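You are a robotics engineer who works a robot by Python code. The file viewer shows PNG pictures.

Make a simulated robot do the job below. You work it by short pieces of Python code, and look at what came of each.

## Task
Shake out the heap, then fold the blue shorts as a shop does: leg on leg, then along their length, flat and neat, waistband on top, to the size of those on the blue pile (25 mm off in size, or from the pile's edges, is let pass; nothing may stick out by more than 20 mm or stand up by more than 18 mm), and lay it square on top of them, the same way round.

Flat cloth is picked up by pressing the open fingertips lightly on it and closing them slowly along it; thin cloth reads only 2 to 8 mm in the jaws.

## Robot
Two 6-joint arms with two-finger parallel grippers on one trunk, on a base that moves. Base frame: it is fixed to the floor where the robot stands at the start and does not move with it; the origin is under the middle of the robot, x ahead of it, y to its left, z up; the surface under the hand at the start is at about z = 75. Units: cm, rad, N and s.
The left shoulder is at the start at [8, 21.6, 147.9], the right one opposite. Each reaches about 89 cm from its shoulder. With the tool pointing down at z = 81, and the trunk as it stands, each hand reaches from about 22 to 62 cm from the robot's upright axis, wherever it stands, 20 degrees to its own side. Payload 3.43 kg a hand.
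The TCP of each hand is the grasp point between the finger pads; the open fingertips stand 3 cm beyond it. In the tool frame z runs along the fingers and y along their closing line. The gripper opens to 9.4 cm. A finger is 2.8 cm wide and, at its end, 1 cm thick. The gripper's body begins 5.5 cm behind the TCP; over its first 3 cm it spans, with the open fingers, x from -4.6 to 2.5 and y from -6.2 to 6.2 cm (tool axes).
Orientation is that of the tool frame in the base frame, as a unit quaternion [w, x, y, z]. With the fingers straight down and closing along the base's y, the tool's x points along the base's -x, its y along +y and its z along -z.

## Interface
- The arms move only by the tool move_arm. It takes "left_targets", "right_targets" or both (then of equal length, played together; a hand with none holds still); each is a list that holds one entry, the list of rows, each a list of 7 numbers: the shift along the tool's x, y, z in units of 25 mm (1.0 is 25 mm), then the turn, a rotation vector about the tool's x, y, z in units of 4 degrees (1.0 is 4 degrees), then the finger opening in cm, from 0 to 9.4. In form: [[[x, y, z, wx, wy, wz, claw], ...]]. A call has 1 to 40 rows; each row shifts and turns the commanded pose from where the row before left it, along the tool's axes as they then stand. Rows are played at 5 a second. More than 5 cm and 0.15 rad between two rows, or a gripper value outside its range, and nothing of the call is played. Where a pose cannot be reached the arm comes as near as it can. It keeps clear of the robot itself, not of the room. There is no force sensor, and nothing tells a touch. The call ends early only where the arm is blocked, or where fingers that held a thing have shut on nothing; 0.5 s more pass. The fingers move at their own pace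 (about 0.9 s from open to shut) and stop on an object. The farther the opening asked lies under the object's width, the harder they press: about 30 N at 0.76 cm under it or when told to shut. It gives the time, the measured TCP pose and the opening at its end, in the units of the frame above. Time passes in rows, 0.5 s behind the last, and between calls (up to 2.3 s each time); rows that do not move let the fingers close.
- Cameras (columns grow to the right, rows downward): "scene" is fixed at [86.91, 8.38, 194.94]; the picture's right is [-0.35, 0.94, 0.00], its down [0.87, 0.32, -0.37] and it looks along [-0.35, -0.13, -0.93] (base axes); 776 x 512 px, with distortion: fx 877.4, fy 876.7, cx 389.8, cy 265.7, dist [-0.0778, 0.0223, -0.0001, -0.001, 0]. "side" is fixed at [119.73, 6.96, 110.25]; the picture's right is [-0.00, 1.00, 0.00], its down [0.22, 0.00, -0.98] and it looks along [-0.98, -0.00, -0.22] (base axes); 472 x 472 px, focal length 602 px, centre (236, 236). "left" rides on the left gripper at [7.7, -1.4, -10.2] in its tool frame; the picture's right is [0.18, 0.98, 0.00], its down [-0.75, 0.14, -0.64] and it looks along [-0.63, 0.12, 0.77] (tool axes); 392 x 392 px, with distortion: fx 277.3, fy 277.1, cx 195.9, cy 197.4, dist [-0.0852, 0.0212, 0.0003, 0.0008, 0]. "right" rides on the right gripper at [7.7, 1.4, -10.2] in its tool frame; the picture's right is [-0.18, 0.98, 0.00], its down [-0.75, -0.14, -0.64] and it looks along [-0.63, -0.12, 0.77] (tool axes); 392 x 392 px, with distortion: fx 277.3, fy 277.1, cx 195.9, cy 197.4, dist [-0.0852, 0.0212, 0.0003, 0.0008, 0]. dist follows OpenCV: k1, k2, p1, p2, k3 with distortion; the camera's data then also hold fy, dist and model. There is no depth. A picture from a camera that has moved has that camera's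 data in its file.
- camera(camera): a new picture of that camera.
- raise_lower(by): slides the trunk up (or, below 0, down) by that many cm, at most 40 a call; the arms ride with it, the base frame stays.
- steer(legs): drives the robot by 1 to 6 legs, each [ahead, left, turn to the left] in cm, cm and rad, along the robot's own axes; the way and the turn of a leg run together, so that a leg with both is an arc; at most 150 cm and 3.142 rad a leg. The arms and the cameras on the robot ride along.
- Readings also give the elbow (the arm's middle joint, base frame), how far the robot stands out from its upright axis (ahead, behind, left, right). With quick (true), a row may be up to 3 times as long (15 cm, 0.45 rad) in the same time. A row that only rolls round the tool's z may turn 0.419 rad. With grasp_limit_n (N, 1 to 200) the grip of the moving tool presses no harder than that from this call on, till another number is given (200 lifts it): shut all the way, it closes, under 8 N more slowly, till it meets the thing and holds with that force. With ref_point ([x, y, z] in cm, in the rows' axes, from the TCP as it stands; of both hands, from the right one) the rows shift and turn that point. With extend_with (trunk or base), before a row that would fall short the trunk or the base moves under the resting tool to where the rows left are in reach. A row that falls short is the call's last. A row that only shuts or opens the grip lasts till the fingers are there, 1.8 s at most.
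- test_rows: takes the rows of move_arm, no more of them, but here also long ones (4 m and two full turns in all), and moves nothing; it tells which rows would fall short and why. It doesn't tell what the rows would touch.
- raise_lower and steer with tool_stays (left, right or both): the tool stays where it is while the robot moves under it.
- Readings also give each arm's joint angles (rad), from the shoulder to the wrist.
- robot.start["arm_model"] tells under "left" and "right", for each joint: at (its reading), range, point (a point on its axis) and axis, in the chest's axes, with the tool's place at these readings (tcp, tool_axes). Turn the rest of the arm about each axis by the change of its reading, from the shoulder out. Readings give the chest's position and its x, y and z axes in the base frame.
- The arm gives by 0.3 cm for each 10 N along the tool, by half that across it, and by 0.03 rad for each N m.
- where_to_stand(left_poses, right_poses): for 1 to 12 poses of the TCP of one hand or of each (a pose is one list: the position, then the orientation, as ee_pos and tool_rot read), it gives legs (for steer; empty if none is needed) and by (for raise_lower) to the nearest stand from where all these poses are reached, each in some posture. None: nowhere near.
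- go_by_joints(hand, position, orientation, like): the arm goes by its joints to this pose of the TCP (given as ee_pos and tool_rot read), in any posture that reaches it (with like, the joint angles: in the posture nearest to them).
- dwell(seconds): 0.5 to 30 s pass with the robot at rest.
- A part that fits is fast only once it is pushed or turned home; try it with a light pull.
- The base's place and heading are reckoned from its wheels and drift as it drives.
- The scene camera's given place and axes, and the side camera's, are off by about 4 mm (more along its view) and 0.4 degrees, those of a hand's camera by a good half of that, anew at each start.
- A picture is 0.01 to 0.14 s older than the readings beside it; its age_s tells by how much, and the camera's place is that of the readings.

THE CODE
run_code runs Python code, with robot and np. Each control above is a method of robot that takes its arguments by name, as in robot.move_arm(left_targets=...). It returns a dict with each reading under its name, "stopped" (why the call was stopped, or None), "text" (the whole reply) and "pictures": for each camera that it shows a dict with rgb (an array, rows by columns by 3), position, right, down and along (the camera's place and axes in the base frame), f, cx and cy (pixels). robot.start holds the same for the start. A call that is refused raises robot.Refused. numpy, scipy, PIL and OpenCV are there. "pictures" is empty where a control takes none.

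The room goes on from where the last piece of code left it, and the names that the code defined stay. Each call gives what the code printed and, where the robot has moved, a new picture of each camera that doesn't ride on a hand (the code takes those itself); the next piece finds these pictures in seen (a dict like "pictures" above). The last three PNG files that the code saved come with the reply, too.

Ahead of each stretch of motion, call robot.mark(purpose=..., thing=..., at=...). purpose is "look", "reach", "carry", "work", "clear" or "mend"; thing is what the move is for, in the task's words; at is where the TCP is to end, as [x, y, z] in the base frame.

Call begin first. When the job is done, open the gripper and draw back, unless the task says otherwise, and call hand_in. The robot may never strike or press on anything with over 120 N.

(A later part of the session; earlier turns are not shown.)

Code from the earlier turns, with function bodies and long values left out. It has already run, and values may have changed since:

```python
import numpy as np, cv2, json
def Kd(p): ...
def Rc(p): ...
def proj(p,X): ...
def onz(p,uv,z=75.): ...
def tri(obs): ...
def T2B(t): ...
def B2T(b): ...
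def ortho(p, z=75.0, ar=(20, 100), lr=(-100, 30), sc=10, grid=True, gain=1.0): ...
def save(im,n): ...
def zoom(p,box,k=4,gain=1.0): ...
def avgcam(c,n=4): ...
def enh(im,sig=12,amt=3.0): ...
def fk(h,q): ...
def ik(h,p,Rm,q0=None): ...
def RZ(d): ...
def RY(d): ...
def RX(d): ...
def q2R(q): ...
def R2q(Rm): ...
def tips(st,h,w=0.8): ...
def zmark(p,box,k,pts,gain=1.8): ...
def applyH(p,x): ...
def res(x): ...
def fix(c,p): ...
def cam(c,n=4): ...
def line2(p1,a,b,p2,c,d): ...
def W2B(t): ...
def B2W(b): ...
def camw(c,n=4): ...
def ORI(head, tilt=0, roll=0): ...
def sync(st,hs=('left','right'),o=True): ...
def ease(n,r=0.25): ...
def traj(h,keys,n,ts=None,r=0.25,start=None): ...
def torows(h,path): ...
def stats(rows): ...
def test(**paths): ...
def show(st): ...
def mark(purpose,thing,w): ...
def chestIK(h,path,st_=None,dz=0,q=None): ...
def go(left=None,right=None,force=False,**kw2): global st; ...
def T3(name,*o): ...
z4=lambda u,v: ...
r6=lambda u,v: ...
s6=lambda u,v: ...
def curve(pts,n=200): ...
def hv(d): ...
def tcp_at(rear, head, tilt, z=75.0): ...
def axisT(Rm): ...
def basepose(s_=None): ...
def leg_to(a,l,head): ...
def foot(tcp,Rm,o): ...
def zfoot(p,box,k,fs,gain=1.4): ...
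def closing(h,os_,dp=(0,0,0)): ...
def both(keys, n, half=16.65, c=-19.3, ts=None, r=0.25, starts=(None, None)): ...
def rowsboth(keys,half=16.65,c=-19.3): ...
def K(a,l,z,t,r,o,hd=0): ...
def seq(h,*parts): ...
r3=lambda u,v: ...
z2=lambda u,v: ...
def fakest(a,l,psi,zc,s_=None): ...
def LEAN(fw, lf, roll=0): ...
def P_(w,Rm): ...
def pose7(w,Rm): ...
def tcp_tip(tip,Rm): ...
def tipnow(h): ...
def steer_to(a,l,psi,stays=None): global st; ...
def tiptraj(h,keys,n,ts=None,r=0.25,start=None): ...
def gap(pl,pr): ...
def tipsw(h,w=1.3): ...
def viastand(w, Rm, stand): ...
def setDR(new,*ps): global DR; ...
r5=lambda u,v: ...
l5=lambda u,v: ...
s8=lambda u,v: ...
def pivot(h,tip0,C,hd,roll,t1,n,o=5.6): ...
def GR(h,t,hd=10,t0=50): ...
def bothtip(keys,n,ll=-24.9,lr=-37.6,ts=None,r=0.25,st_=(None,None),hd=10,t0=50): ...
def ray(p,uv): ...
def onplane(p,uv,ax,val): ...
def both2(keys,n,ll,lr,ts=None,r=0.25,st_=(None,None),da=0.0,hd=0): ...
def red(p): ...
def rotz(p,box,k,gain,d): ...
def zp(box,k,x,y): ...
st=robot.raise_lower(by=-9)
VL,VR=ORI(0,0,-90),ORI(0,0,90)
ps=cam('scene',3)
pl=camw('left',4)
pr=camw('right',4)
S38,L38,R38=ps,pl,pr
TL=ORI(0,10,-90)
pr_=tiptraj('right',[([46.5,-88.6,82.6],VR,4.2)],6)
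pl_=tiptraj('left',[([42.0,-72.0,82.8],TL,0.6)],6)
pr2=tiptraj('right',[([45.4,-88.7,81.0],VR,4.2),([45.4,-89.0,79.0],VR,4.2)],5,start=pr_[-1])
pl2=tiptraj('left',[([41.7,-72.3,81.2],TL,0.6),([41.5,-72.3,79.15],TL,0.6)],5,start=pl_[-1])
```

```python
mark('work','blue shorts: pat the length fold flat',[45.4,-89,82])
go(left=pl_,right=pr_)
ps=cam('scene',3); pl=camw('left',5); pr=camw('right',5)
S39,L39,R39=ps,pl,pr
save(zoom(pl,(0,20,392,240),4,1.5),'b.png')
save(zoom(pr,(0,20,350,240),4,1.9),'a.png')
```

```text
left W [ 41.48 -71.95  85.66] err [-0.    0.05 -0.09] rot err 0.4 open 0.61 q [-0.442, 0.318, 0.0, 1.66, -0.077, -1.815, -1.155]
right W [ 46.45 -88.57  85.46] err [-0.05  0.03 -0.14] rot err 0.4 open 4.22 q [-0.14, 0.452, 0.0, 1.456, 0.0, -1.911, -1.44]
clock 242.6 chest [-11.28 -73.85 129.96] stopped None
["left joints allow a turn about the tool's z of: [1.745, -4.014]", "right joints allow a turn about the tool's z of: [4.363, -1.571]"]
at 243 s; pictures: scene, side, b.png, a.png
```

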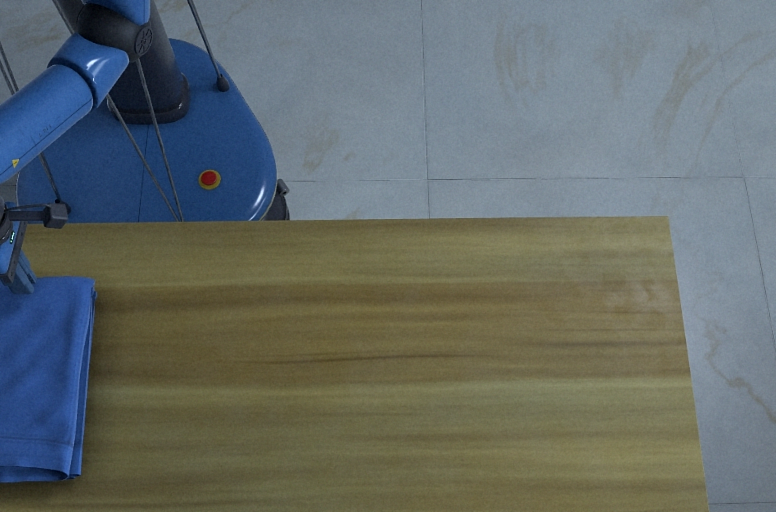

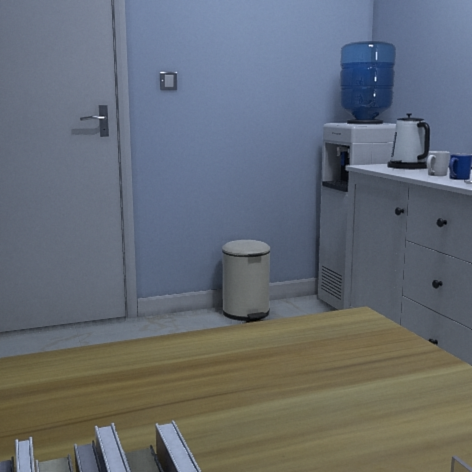

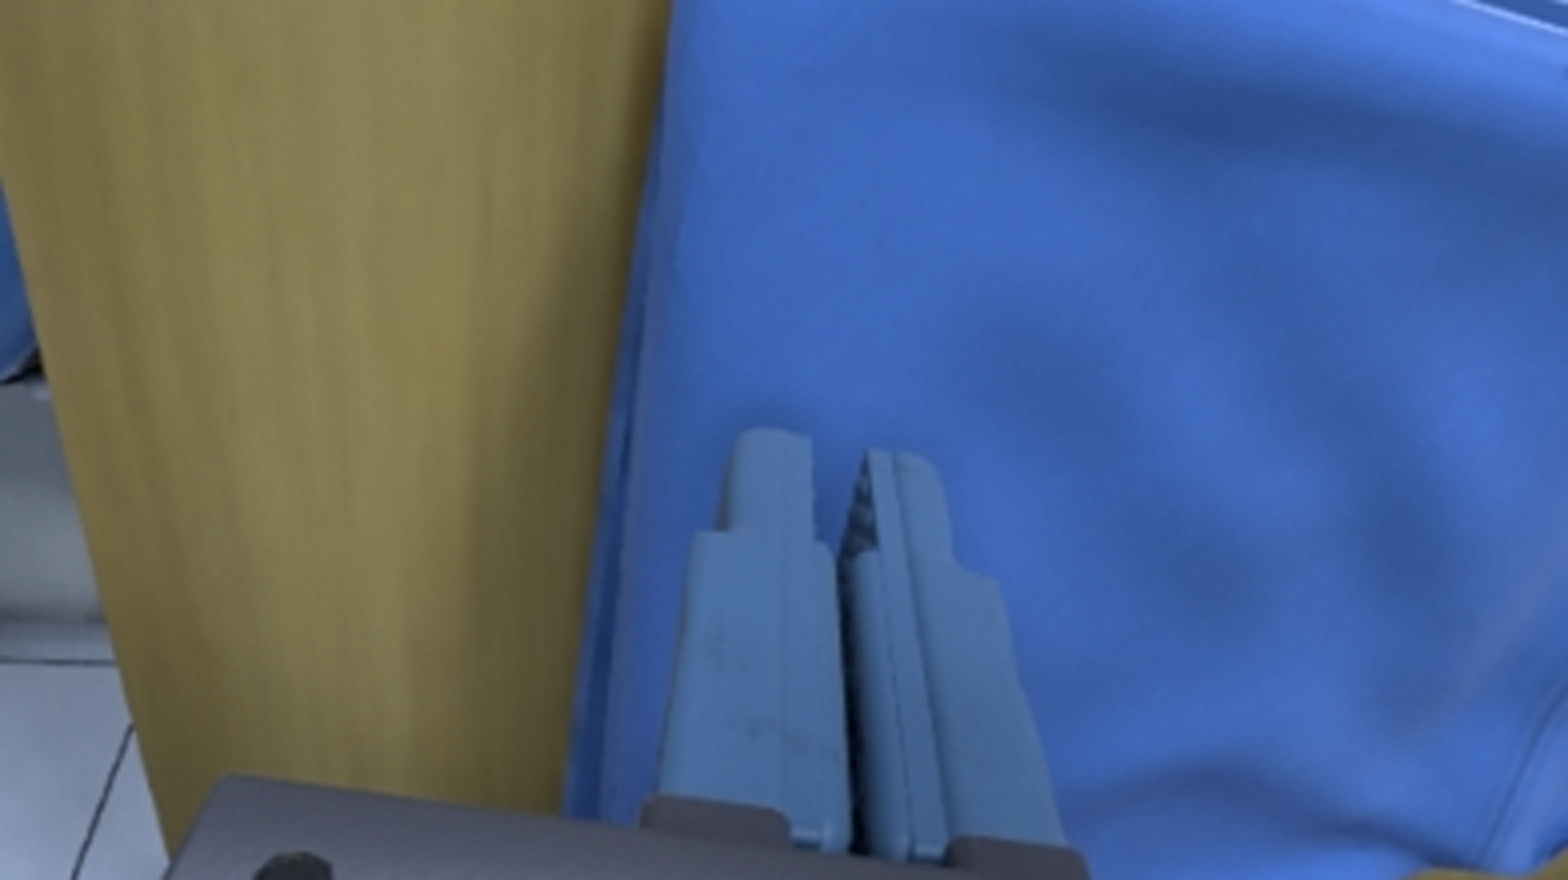

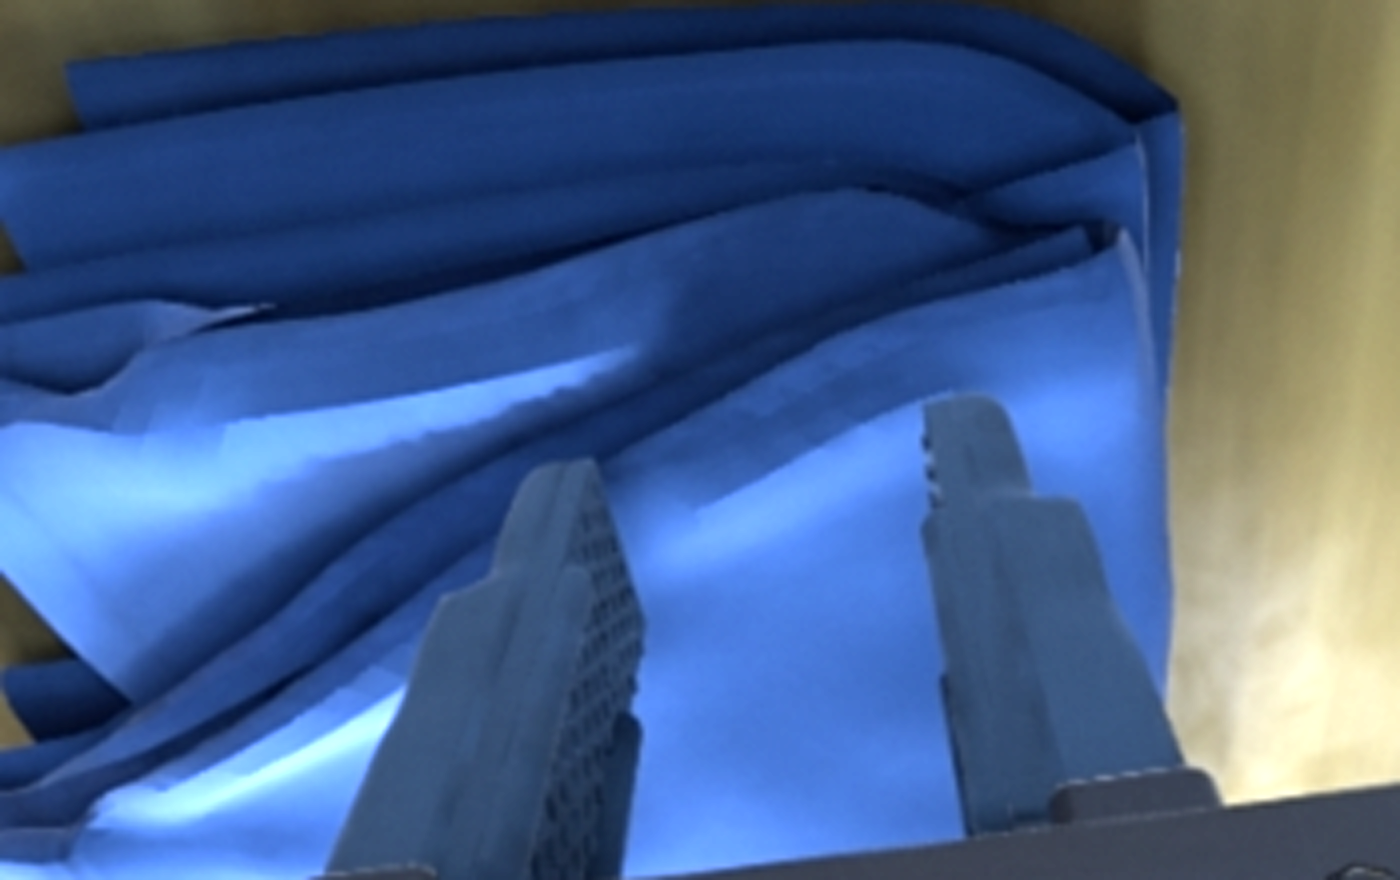

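```python
for nm,u,v in [('flap notch',(265,337),(80,393)),('flap step',(435,368),(228,425)),('lower peak',(480,258),(272,306)),('ridge b',(865,463),(692,513)),('sliver',(790,318),(632,350))]:
    T3(nm,(R38,zp((80,20),4,*u)),(R39,zp((0,20),4,*v)))
hold=lambda p,n:[p[-1]]*n
go(left=pl2+hold(pl2,1),right=pr2+hold(pr2,1))
ps=cam('scene',3); pl=camw('left',3); pr=camw('right',3)
save(np.hstack([zoom(pl,(0,0,392,392),2,1.2),zoom(pr,(0,0,392,392),2,1.7)]),'b.png')
```

```text
flap notch [ 57.55 -91.04  78.61] [0.02, 0.02]
flap step [ 54.61 -90.42  79.79] [0.02, 0.02]
lower peak [ 53.62 -91.76  78.76] [0.02, 0.02]
ridge b [ 47.71 -87.95  80.65] [0.06, 0.06]
sliver [ 48.43 -89.74  78.31] [0.09, 0.09]
left W [ 40.96 -72.35  82.25] err [-0.02 -0.05  0.15] rot err 0.6 open 0.61 q [-0.454, 0.286, 0.0, 1.593, -0.077, -1.716, -1.134]
right W [ 45.37 -88.85  82.12] err [-0.03  0.15  0.12] rot err 0.4 open 4.22 q [-0.136, 0.401, 0.0, 1.428, 0.002, -1.829, -1.443]
clock 244.1 chest [-11.35 -73.82 129.97] stopped None
["left joints allow a turn about the tool's z of: [1.745, -4.014]", "right joints allow a turn about the tool's z of: [4.363, -1.571]"]
at 244 s; pictures: scene, side, b.png
```

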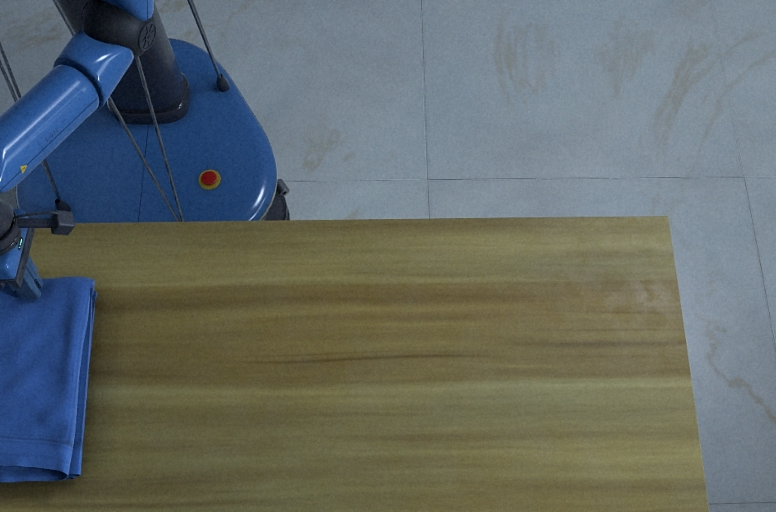

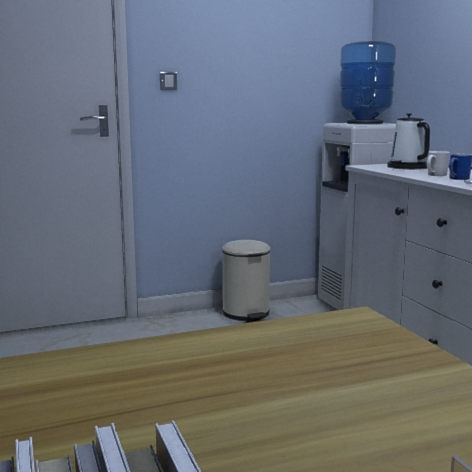

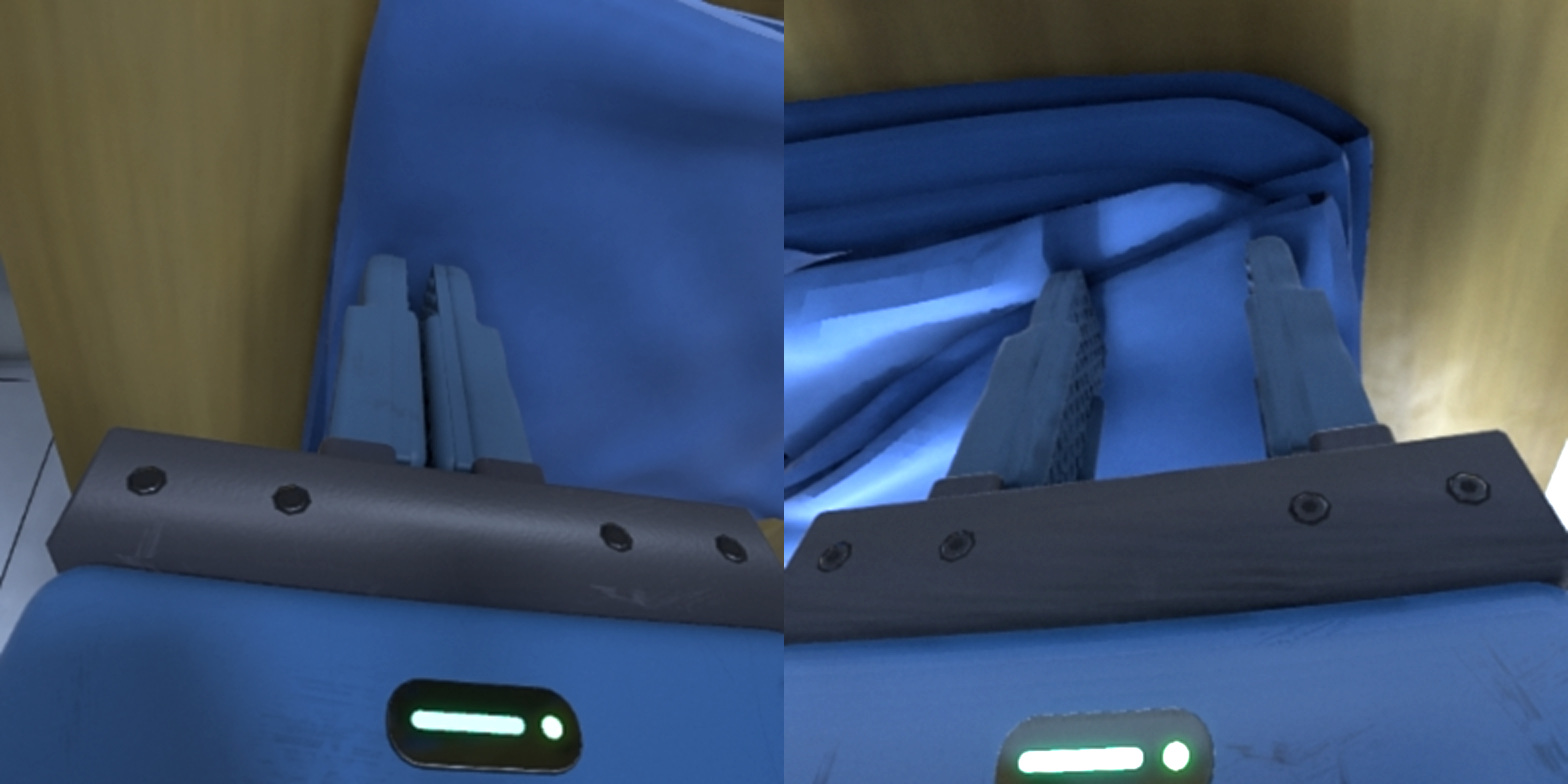

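```python
pl_=tiptraj('left',[([41.6,-72.6,81.2],TL,0.6),([41.6,-76,82.3],TL,0.6),([41.6,-79.1,81.2],TL,0.6),([41.5,-79.3,79.15],TL,0.6)],11)
TR=ORI(0,8,90)
pr_=tiptraj('right',[([45.6,-89.0,81.3],VR,4.2),([50,-90.5,84.5],ORI(0,3,90),3.0),([56,-90.5,86],TR,1.5)],11)
print(chestIK('left',pl_)[[0,5,-1]],chestIK('right',pr_)[[0,5,-1]])
go(left=pl_+hold(pl_,1),right=pr_+hold(pr_,1))
ps=cam('scene',3); pl=camw('left',3); pr=camw('right',5)
S40,L40,R40=ps,pl,pr
save(np.hstack([zoom(pl,(0,0,392,392),2,1.2),zoom(pr,(0,0,392,392),2,1.7)]),'b.png')
save(zoom(pr,(80,0,392,240),4,1.9),'a.png')
```

```text
[[-0.45  0.3   1.59 -0.08 -1.73 -1.13  0.  ]
 [-0.53  0.37  1.57 -0.09 -1.79 -1.06  0.  ]
 [-0.58  0.39  1.44 -0.1  -1.68 -1.    0.  ]] [[-0.13  0.41  1.44  0.   -1.84 -1.44  0.  ]
 [-0.1   0.52  1.4  -0.   -1.87 -1.48  0.  ]
 [-0.09  0.65  1.22 -0.01 -1.73 -1.49  0.  ]]
left W [ 40.9  -79.42  82.31] err [-0.08 -0.12  0.21] rot err 0.4 open 0.61 q [-0.585, 0.386, 0.0, 1.45, -0.096, -1.682, -1.005]
right W [ 55.53 -90.42  88.89] err [-0.05  0.08 -0.08] rot err 0.5 open 1.63 q [-0.096, 0.648, 0.0, 1.223, -0.019, -1.731, -1.491]
clock 246.8 chest [-11.32 -73.87 129.96] stopped None
["left joints allow a turn about the tool's z of: [1.92, -4.014]", "right joints allow a turn about the tool's z of: [4.363, -1.396]"]
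at 247 s; pictures: scene, side, b.png, a.png
```

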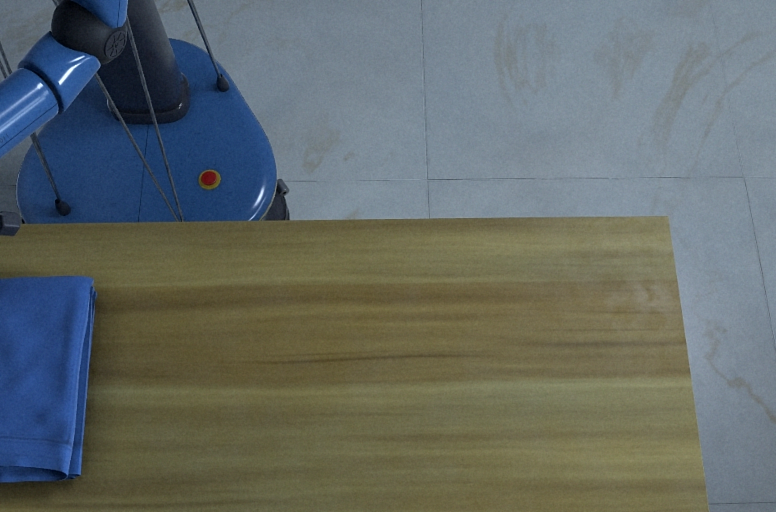

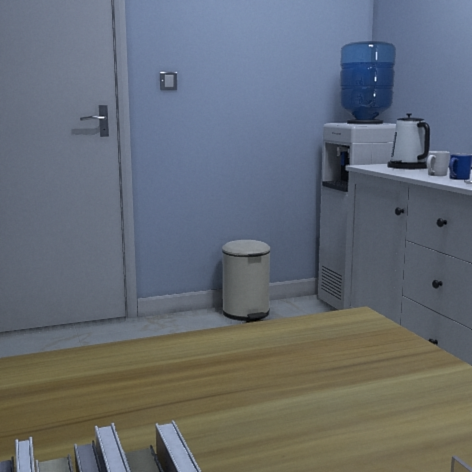

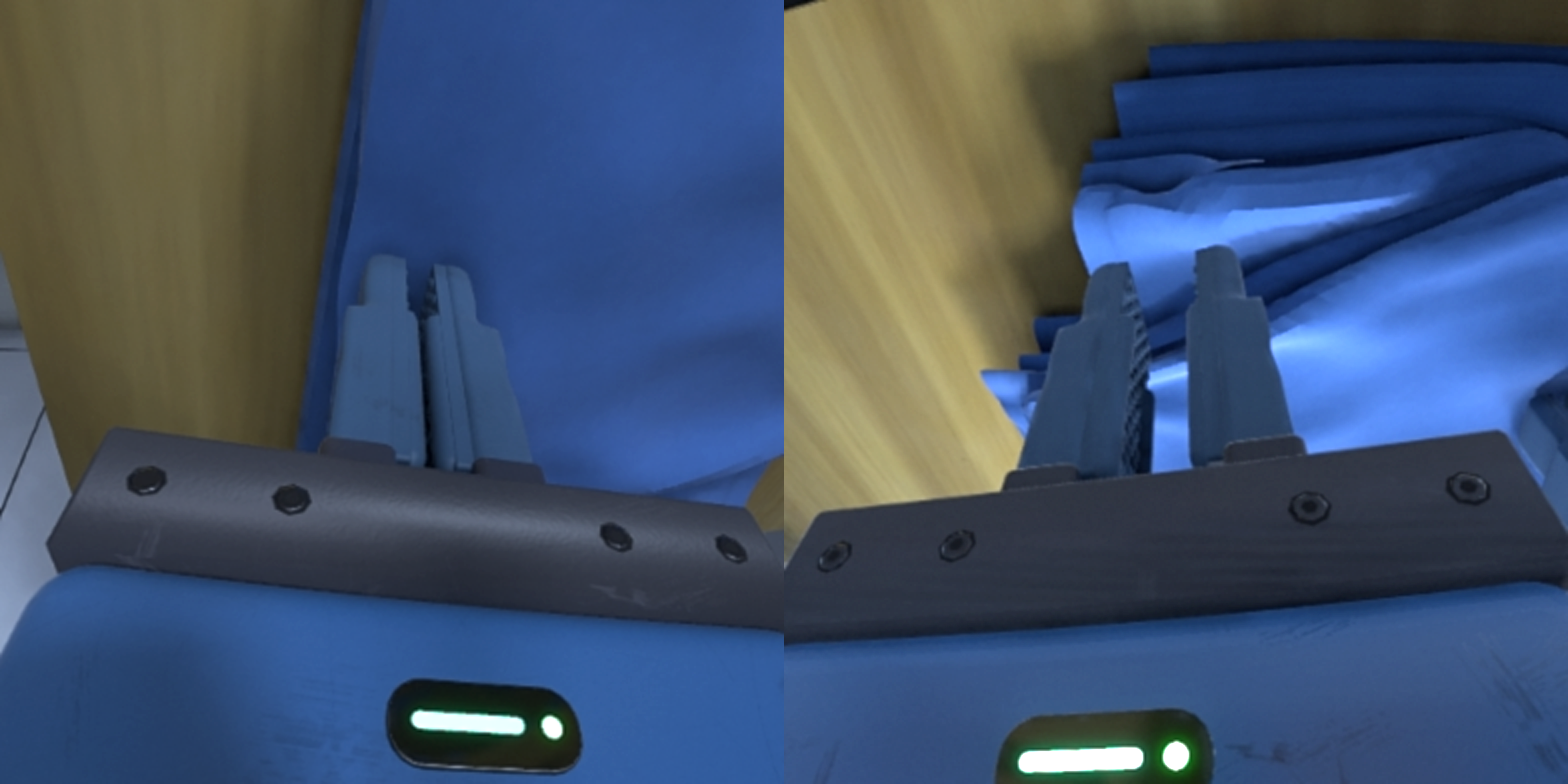

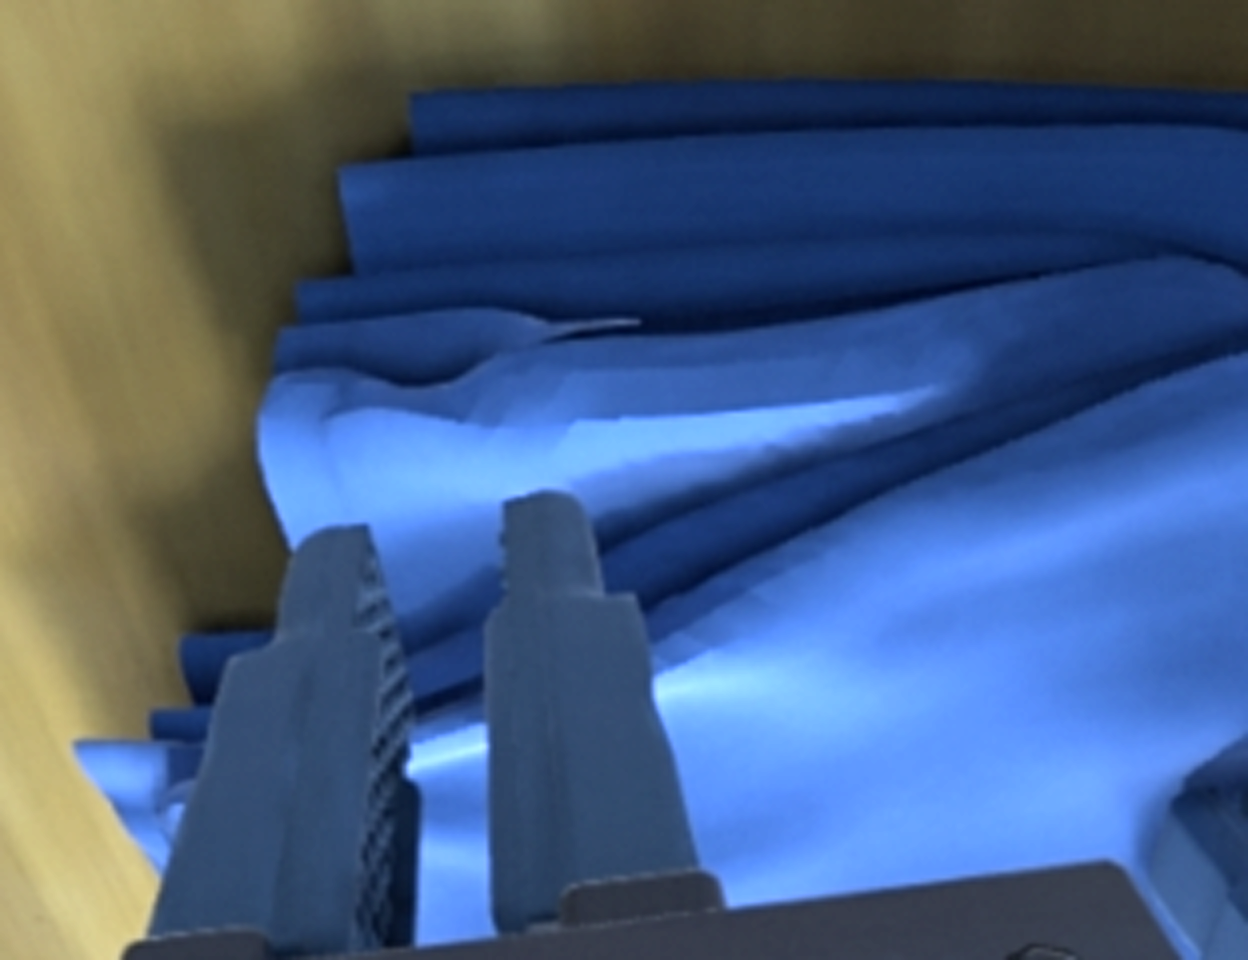

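```python
RV=ORI(-8,86,-90)
lv=tiptraj('left',[([41.5,-79,82],TL,0.6),([39,-73,86],ORI(-2,28,-90),3.0),([35,-67.5,85],ORI(-6,62,-90),5.5),([33,-66,81.2],RV,6.0)],22)
q,Rm,o=lv[-1]; print('cam',B2W(q+Rm@np.array([7.7,-1.4,-10.2])))
TR=ORI(0,14,90); TR2=ORI(0,22,90)
rv=tiptraj('right',[([55.6,-88,85.0],ORI(0,11,90),0.8),([55.3,-85.4,82.2],TR,0.6),([55.2,-85.4,79.25],TR,0.6)],11)
rv+=hold(rv,1)
rv+=tiptraj('right',[([55.6,-85.2,81.3],TR,0.6),([60,-83.6,82.8],ORI(0,18,90),0.6),([64.3,-82.2,81.5],TR2,0.6),([64.6,-82.2,79.0],TR2,0.6)],10,start=rv[-1])
print(chestIK('left',lv)[[0,5,10,15,-1]],chestIK('right',rv)[[0,5,10,15,-1]])
test(left=lv,right=rv)
```

```text
cam [ 20.94 -56.53  80.72]
[[-0.58  0.39  1.46 -0.1  -1.71 -1.01  0.  ]
 [-0.57  0.21  1.86 -0.2  -1.73 -1.08  0.  ]
 [-0.6  -0.17  2.13 -0.38 -1.26 -1.06  0.  ]
 [-0.65 -0.43  2.05 -0.86 -0.68 -0.62  0.  ]
 [-0.67 -0.45  1.72 -1.92 -0.57  0.45  0.  ]] [[-0.1   0.64  1.23 -0.01 -1.73 -1.48  0.  ]
 [-0.18  0.57  1.26 -0.04 -1.61 -1.4   0.  ]
 [-0.19  0.54  1.18 -0.05 -1.48 -1.38  0.  ]
 [-0.21  0.63  1.13 -0.06 -1.47 -1.37  0.  ]
 [-0.22  0.85  0.57 -0.09 -1.05 -1.32  0.  ]]
left_targets 22 (np.float64(2.35), np.float64(0.08))
right_targets 22 (np.float64(1.97), np.float64(0.026))
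every row is in reach
at 247 s; pictures: scene, side
```

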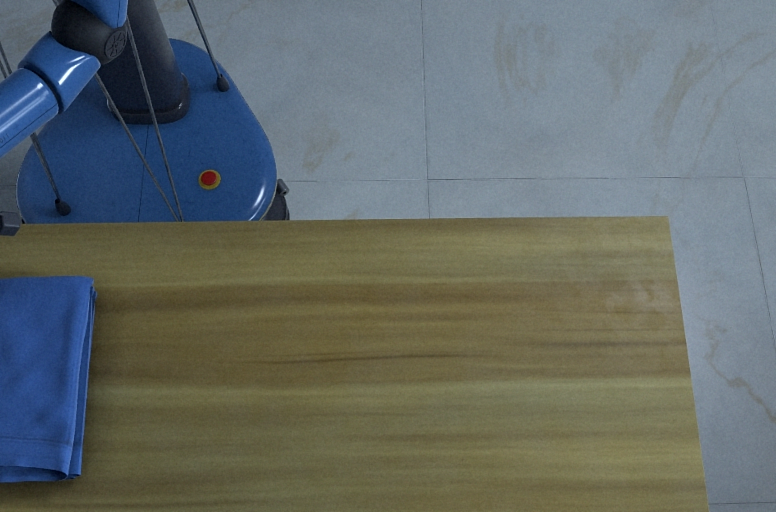

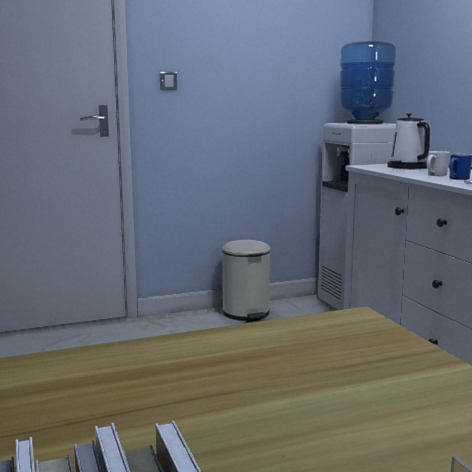

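```python
mark('clear','blue shorts: draw back and sight their height',B2W(lv[-1][0]))
go(left=lv)
ps=cam('scene',3); pl=camw('left',6); pr=camw('right',4)
S41,L41,R41=ps,pl,pr
def level(p,az=(-62,5),el=(-12,8),sc=24,gain=1.5):
    A,E=np.meshgrid(np.radians(np.arange(az[1],az[0],-1/sc)),np.radians(np.arange(el[1],el[0],-1/sc)))
    D=np.stack([np.cos(A).ravel(),np.sin(A).ravel(),np.tan(E).ravel()],1)
    uv=proj(p,p['position']+T2B(D)*30).astype(np.float32).reshape(A.shape+(2,))
    im=cv2.remap(np.ascontiguousarray(p['rgb']),uv[...,0],uv[...,1],cv2.INTER_CUBIC)
    im=np.clip(im.astype(float)*gain,0,255).astype(np.uint8)
    for e in range(el[0]+2,el[1],2):
        y=int((el[1]-e)*sc); cv2.line(im,(0,y),(im.shape[1] if e==0 else 25,y),(255,60,60),1); cv2.putText(im,str(e),(28,y+4),0,0.45,(255,255,0),1)
    for a in range(int(np.ceil(az[0]/5)*5),az[1],5): cv2.putText(im,str(a),(int((az[1]-a)*sc)-10,14),0,0.45,(255,255,0),1)
    return im
print(B2T(pl['position']))
save(level(pl,(-58,-8),(-16,8),30),'a.png')
save(np.hstack([zoom(pl,(0,0,392,392),2,1.2),zoom(pr,(0,0,392,392),2,1.7)]),'b.png')
```

```text
left W [ 30.01 -65.55  81.32] err [-0.03  0.03 -0.09] rot err 0.2 open 5.93 q [-0.674, -0.454, 0.0, 1.721, -1.93, -0.578, 0.466]
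right W [ 55.56 -90.39  88.87] err [-0.02  0.11 -0.1 ] rot err 0.5 open 1.63 q [-0.096, 0.648, 0.0, 1.225, -0.019, -1.731, -1.491]
clock 251.6 chest [-11.27 -73.84 129.96] stopped None
["left joints allow a turn about the tool's z of: [3.491, -2.443]"]
[ 20.69 -56.43  80.07]
at 252 s; pictures: scene, side, a.png, b.png
```

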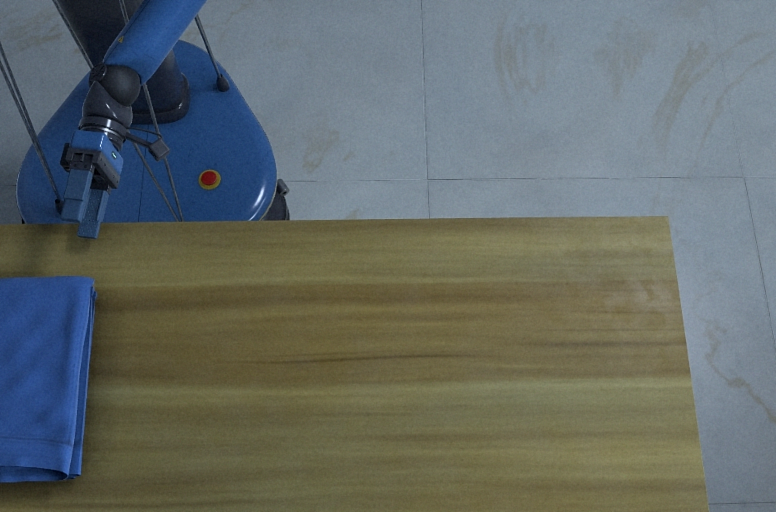

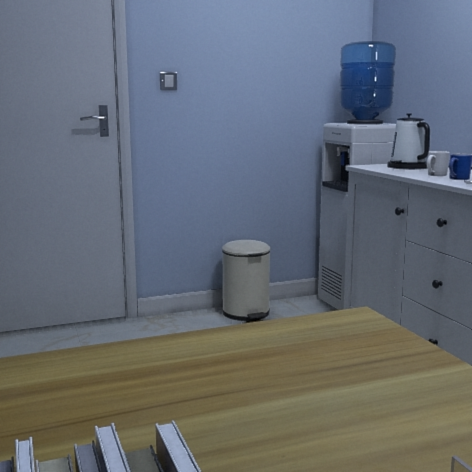

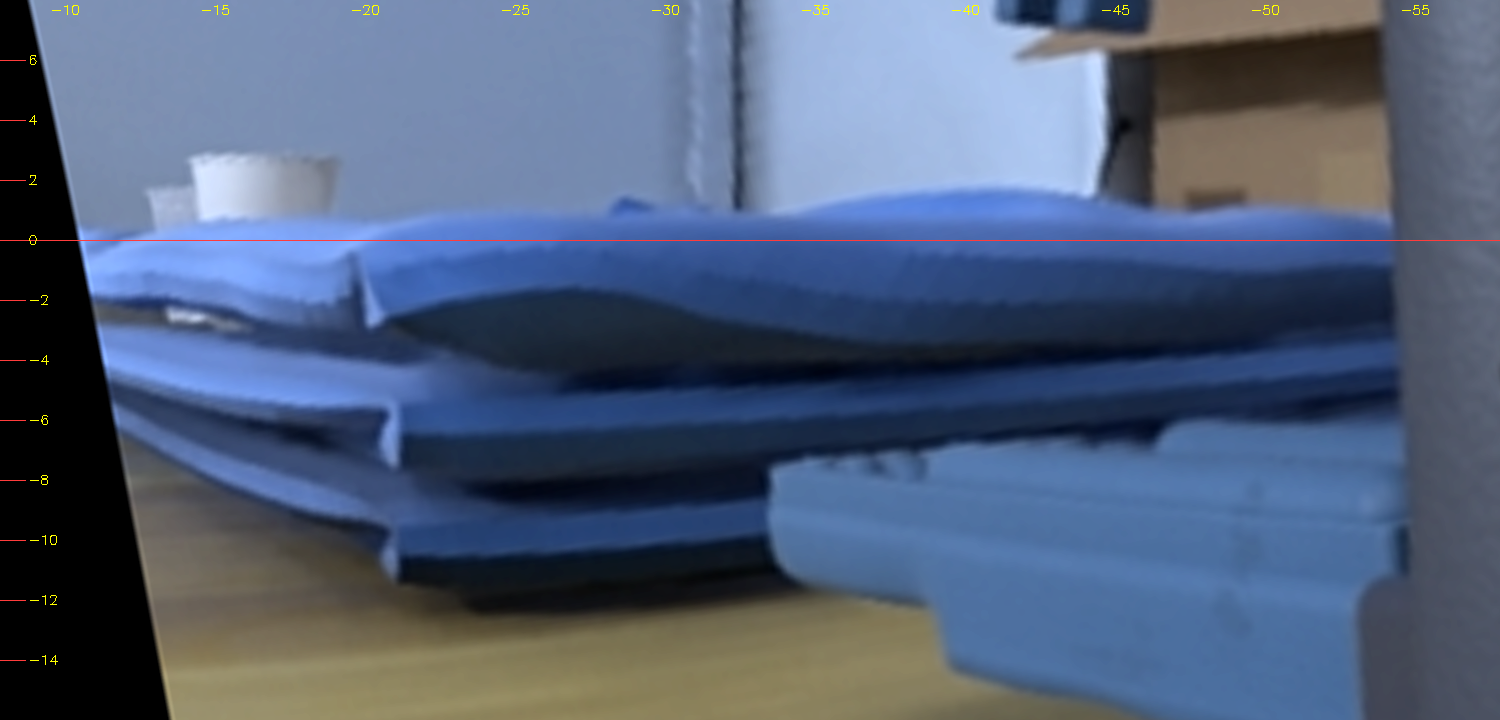

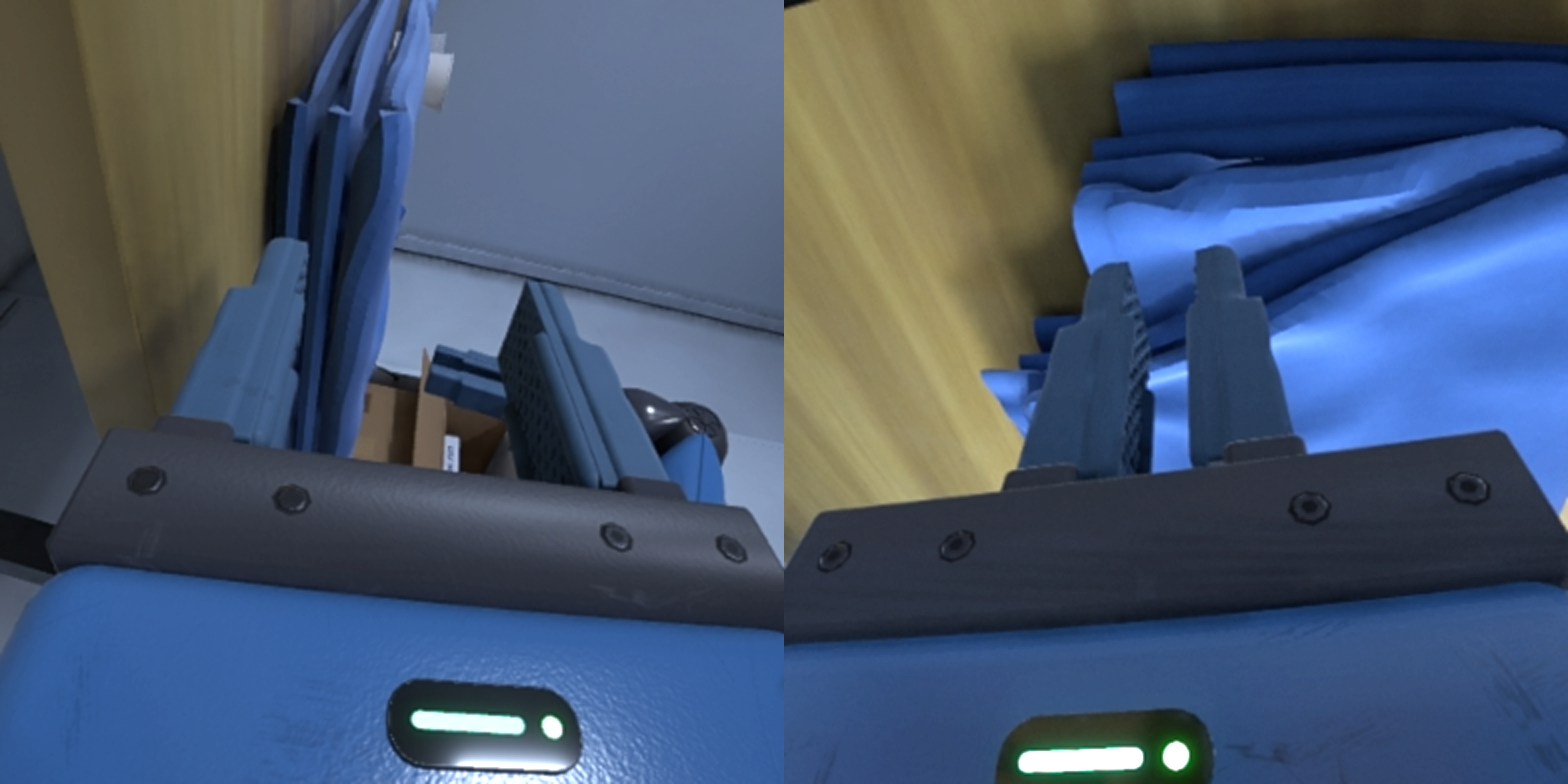

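```python
YR=ORI(0,0,90+18)
rv=tiptraj('right',[([54.3,-86.5,84.0],ORI(0,3,90+12),3.2),([53.7,-85.3,81.8],YR,3.5),([53.7,-85.4,78.95],YR,3.5)],10)
rv+=hold(rv,2)
TR2=ORI(0,24,90)
rv2=tiptraj('right',[([54.0,-85.3,81.5],YR,3.5),([59.5,-83.4,83.4],ORI(0,13,90+8),1.5),([65.5,-81.5,82.4],TR2,0.6)],9,start=rv[-1])
rv3=tiptraj('right',[([66.0,-81.5,81.0],TR2,0.6),([66.1,-81.5,79.2],TR2,0.6)],5,start=rv2[-1])
print(chestIK('right',rv+rv2+rv3)[[0,5,10,15,20,-1]])
mark('work','blue shorts: pat the right edge flat',[53.7,-85.4,81.95])
go(right=rv)
pl=camw('left',3); save(level(pl,(-58,-8),(-10,8),30),'a.png')
mark('work','blue shorts: pat the waistband corner flat',B2W(rv3[-1][0]))
go(right=rv2)
pl=camw('left',6); pr=camw('right',4); L42,R42=pl,pr
save(level(pl,(-58,-8),(-10,8),30),'b.png')
save(zoom(pr,(0,0,392,260),3,1.6),'c.png')
```

```text
[[-0.1   0.65  1.22 -0.01 -1.74 -1.5   0.  ]
 [-0.17  0.68  1.1  -0.   -1.74 -1.66  0.  ]
 [-0.18  0.69  0.93 -0.   -1.62 -1.71  0.  ]
 [-0.19  0.7   1.04 -0.02 -1.6  -1.59  0.  ]
 [-0.23  0.83  0.72 -0.1  -1.14 -1.32  0.  ]
 [-0.23  0.94  0.39 -0.12 -0.93 -1.29  0.  ]]
left W [ 29.93 -65.55  81.37] err [-0.1   0.04 -0.04] rot err 0.3 open 5.93 q [-0.674, -0.454, 0.0, 1.721, -1.93, -0.578, 0.466]
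right W [ 53.69 -85.29  82.11] err [-0.01  0.11  0.16] rot err 0.4 open 3.42 q [-0.18, 0.693, 0.0, 0.935, -0.002, -1.623, -1.709]
clock 254.0 chest [-11.39 -73.83 129.97] stopped None
["right joints allow a turn about the tool's z of: [4.712, -1.222]"]
left W [ 30.02 -65.55  81.33] err [-0.02  0.04 -0.08] rot err 0.3 open 5.93 q [-0.674, -0.454, 0.0, 1.721, -1.929, -0.578, 0.464]
right W [ 64.24 -81.33  84.94] err [-0.04  0.17 -0.2 ] rot err 0.2 open 0.68 q [-0.237, 0.834, 0.0, 0.709, -0.103, -1.138, -1.318]
clock 256.2 chest [-11.26 -73.83 129.96] stopped None
["right joints allow a turn about the tool's z of: [4.189, -1.571]"]
at 256 s; pictures: scene, side, a.png, b.png, c.png
```

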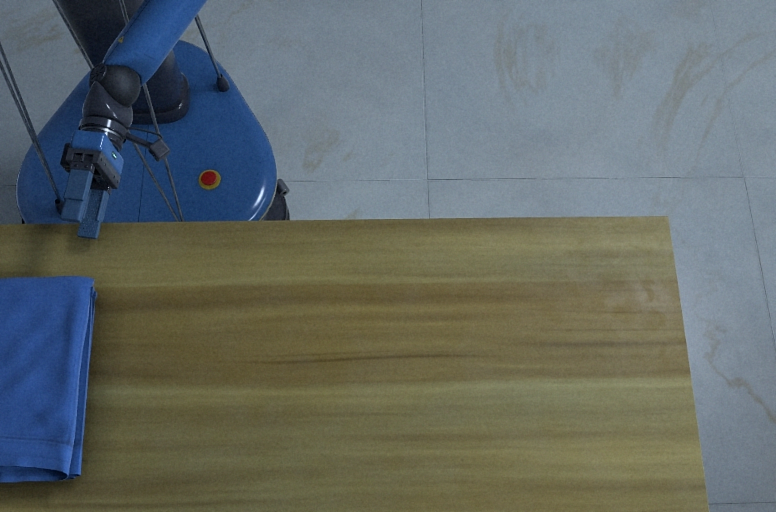

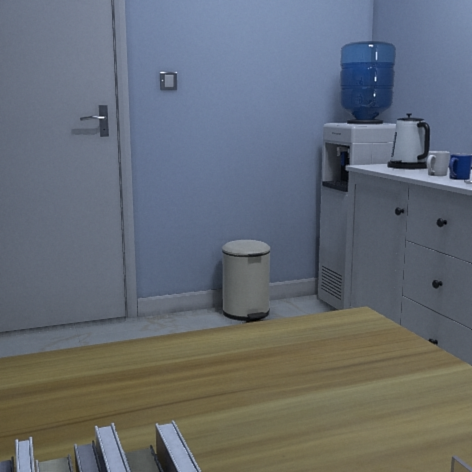

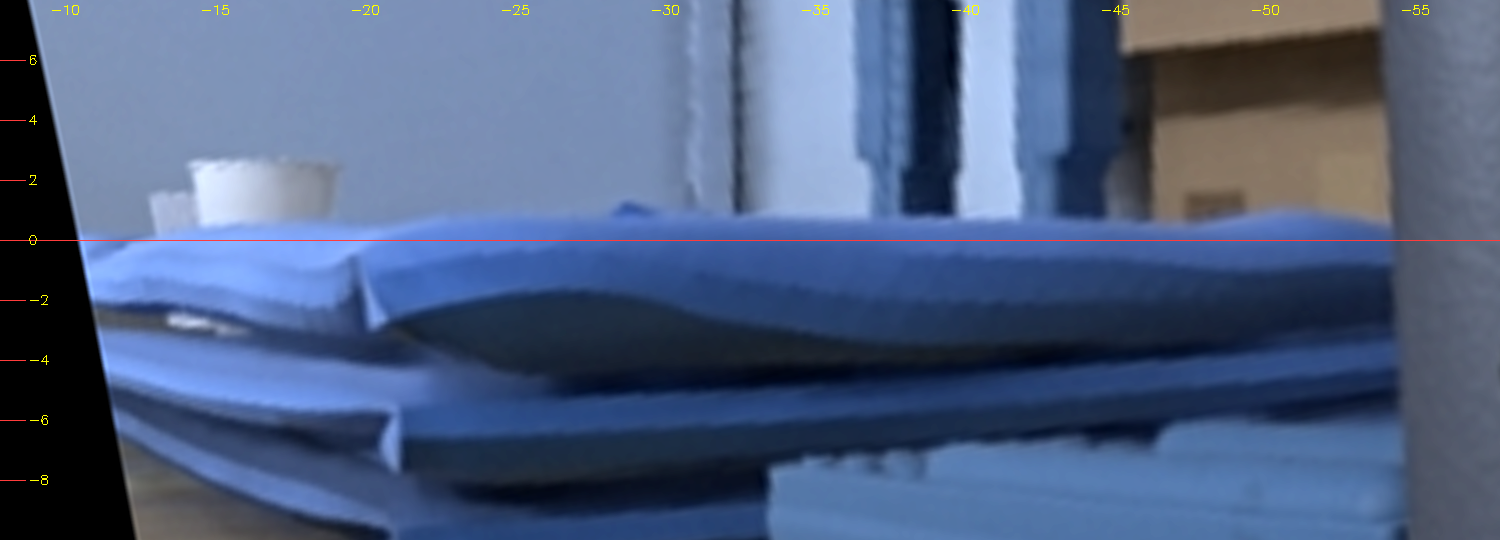

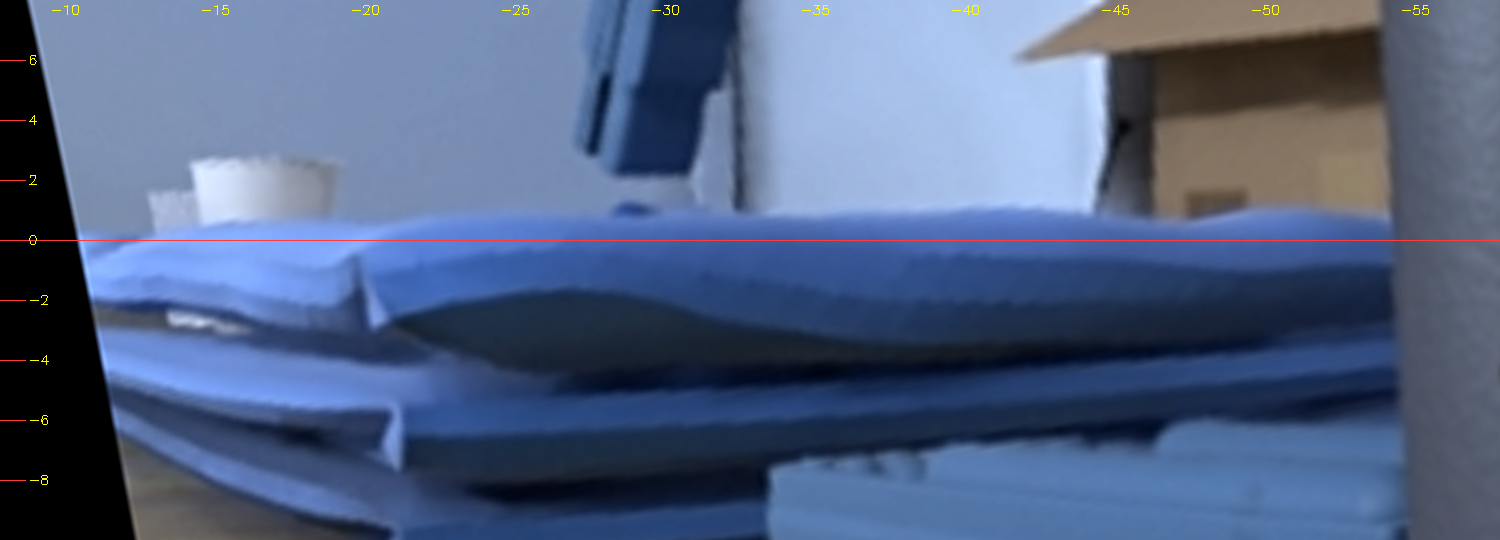

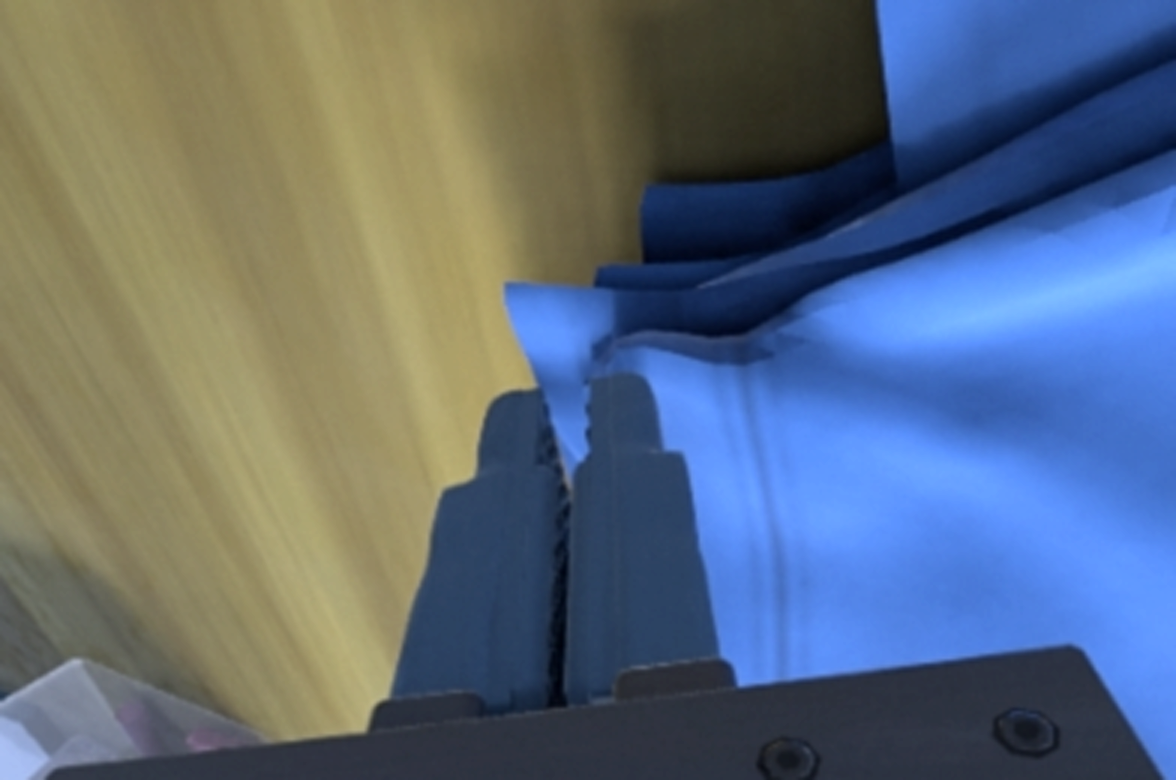

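```python
TR2=ORI(0,25,90)
rv3=tiptraj('right',[([65.7,-81.4,81.0],TR2,0.6),([65.8,-81.4,79.15],TR2,0.6)],5)
go(right=rv3+hold(rv3,2))
pr=camw('right',3); save(zoom(pr,(0,0,392,260),3,1.6),'a.png')
rv4=tiptraj('right',[([65.5,-81.6,81.5],TR2,0.6),([61,-85,87],ORI(0,22,90),3.5),([55,-88,92],ORI(0,18,90),9.4)],9)
mark('clear','blue shorts: draw back',B2W(rv4[-1][0]))
go(right=rv4)
pl=camw('left',6); pr=camw('right',6); ps=cam('scene',4); L43,R43,S43=pl,pr,ps
save(level(pl,(-58,-8),(-10,8),30),'b.png')
save(zoom(pr,(60,0,392,250),4,1.6),'c.png')
```

```text
left W [ 29.99 -65.54  81.36] err [-0.05  0.05 -0.05] rot err 0.3 open 5.93 q [-0.674, -0.454, 0.0, 1.721, -1.929, -0.578, 0.464]
right W [ 64.67 -81.17  82.09] err [0.14 0.23 0.22] rot err 0.4 open 0.49 q [-0.237, 0.885, 0.0, 0.51, -0.115, -0.967, -1.297]
clock 258.2 chest [-11.32 -73.82 129.96] stopped None
["right joints allow a turn about the tool's z of: [4.189, -1.571]"]
left W [ 30.02 -65.56  81.34] err [-0.01  0.02 -0.07] rot err 0.3 open 5.93 q [-0.674, -0.454, 0.0, 1.721, -1.929, -0.578, 0.464]
right W [ 54.04 -87.92  94.7 ] err [-0.04  0.08 -0.15] rot err 0.3 open 9.39 q [-0.152, 0.56, 0.0, 1.545, -0.051, -1.794, -1.445]
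clock 260.6 chest [-11.26 -73.86 129.96] stopped None
["right joints allow a turn about the tool's z of: [4.363, -1.571]"]
at 261 s; pictures: scene, side, a.png, b.png, c.png
```

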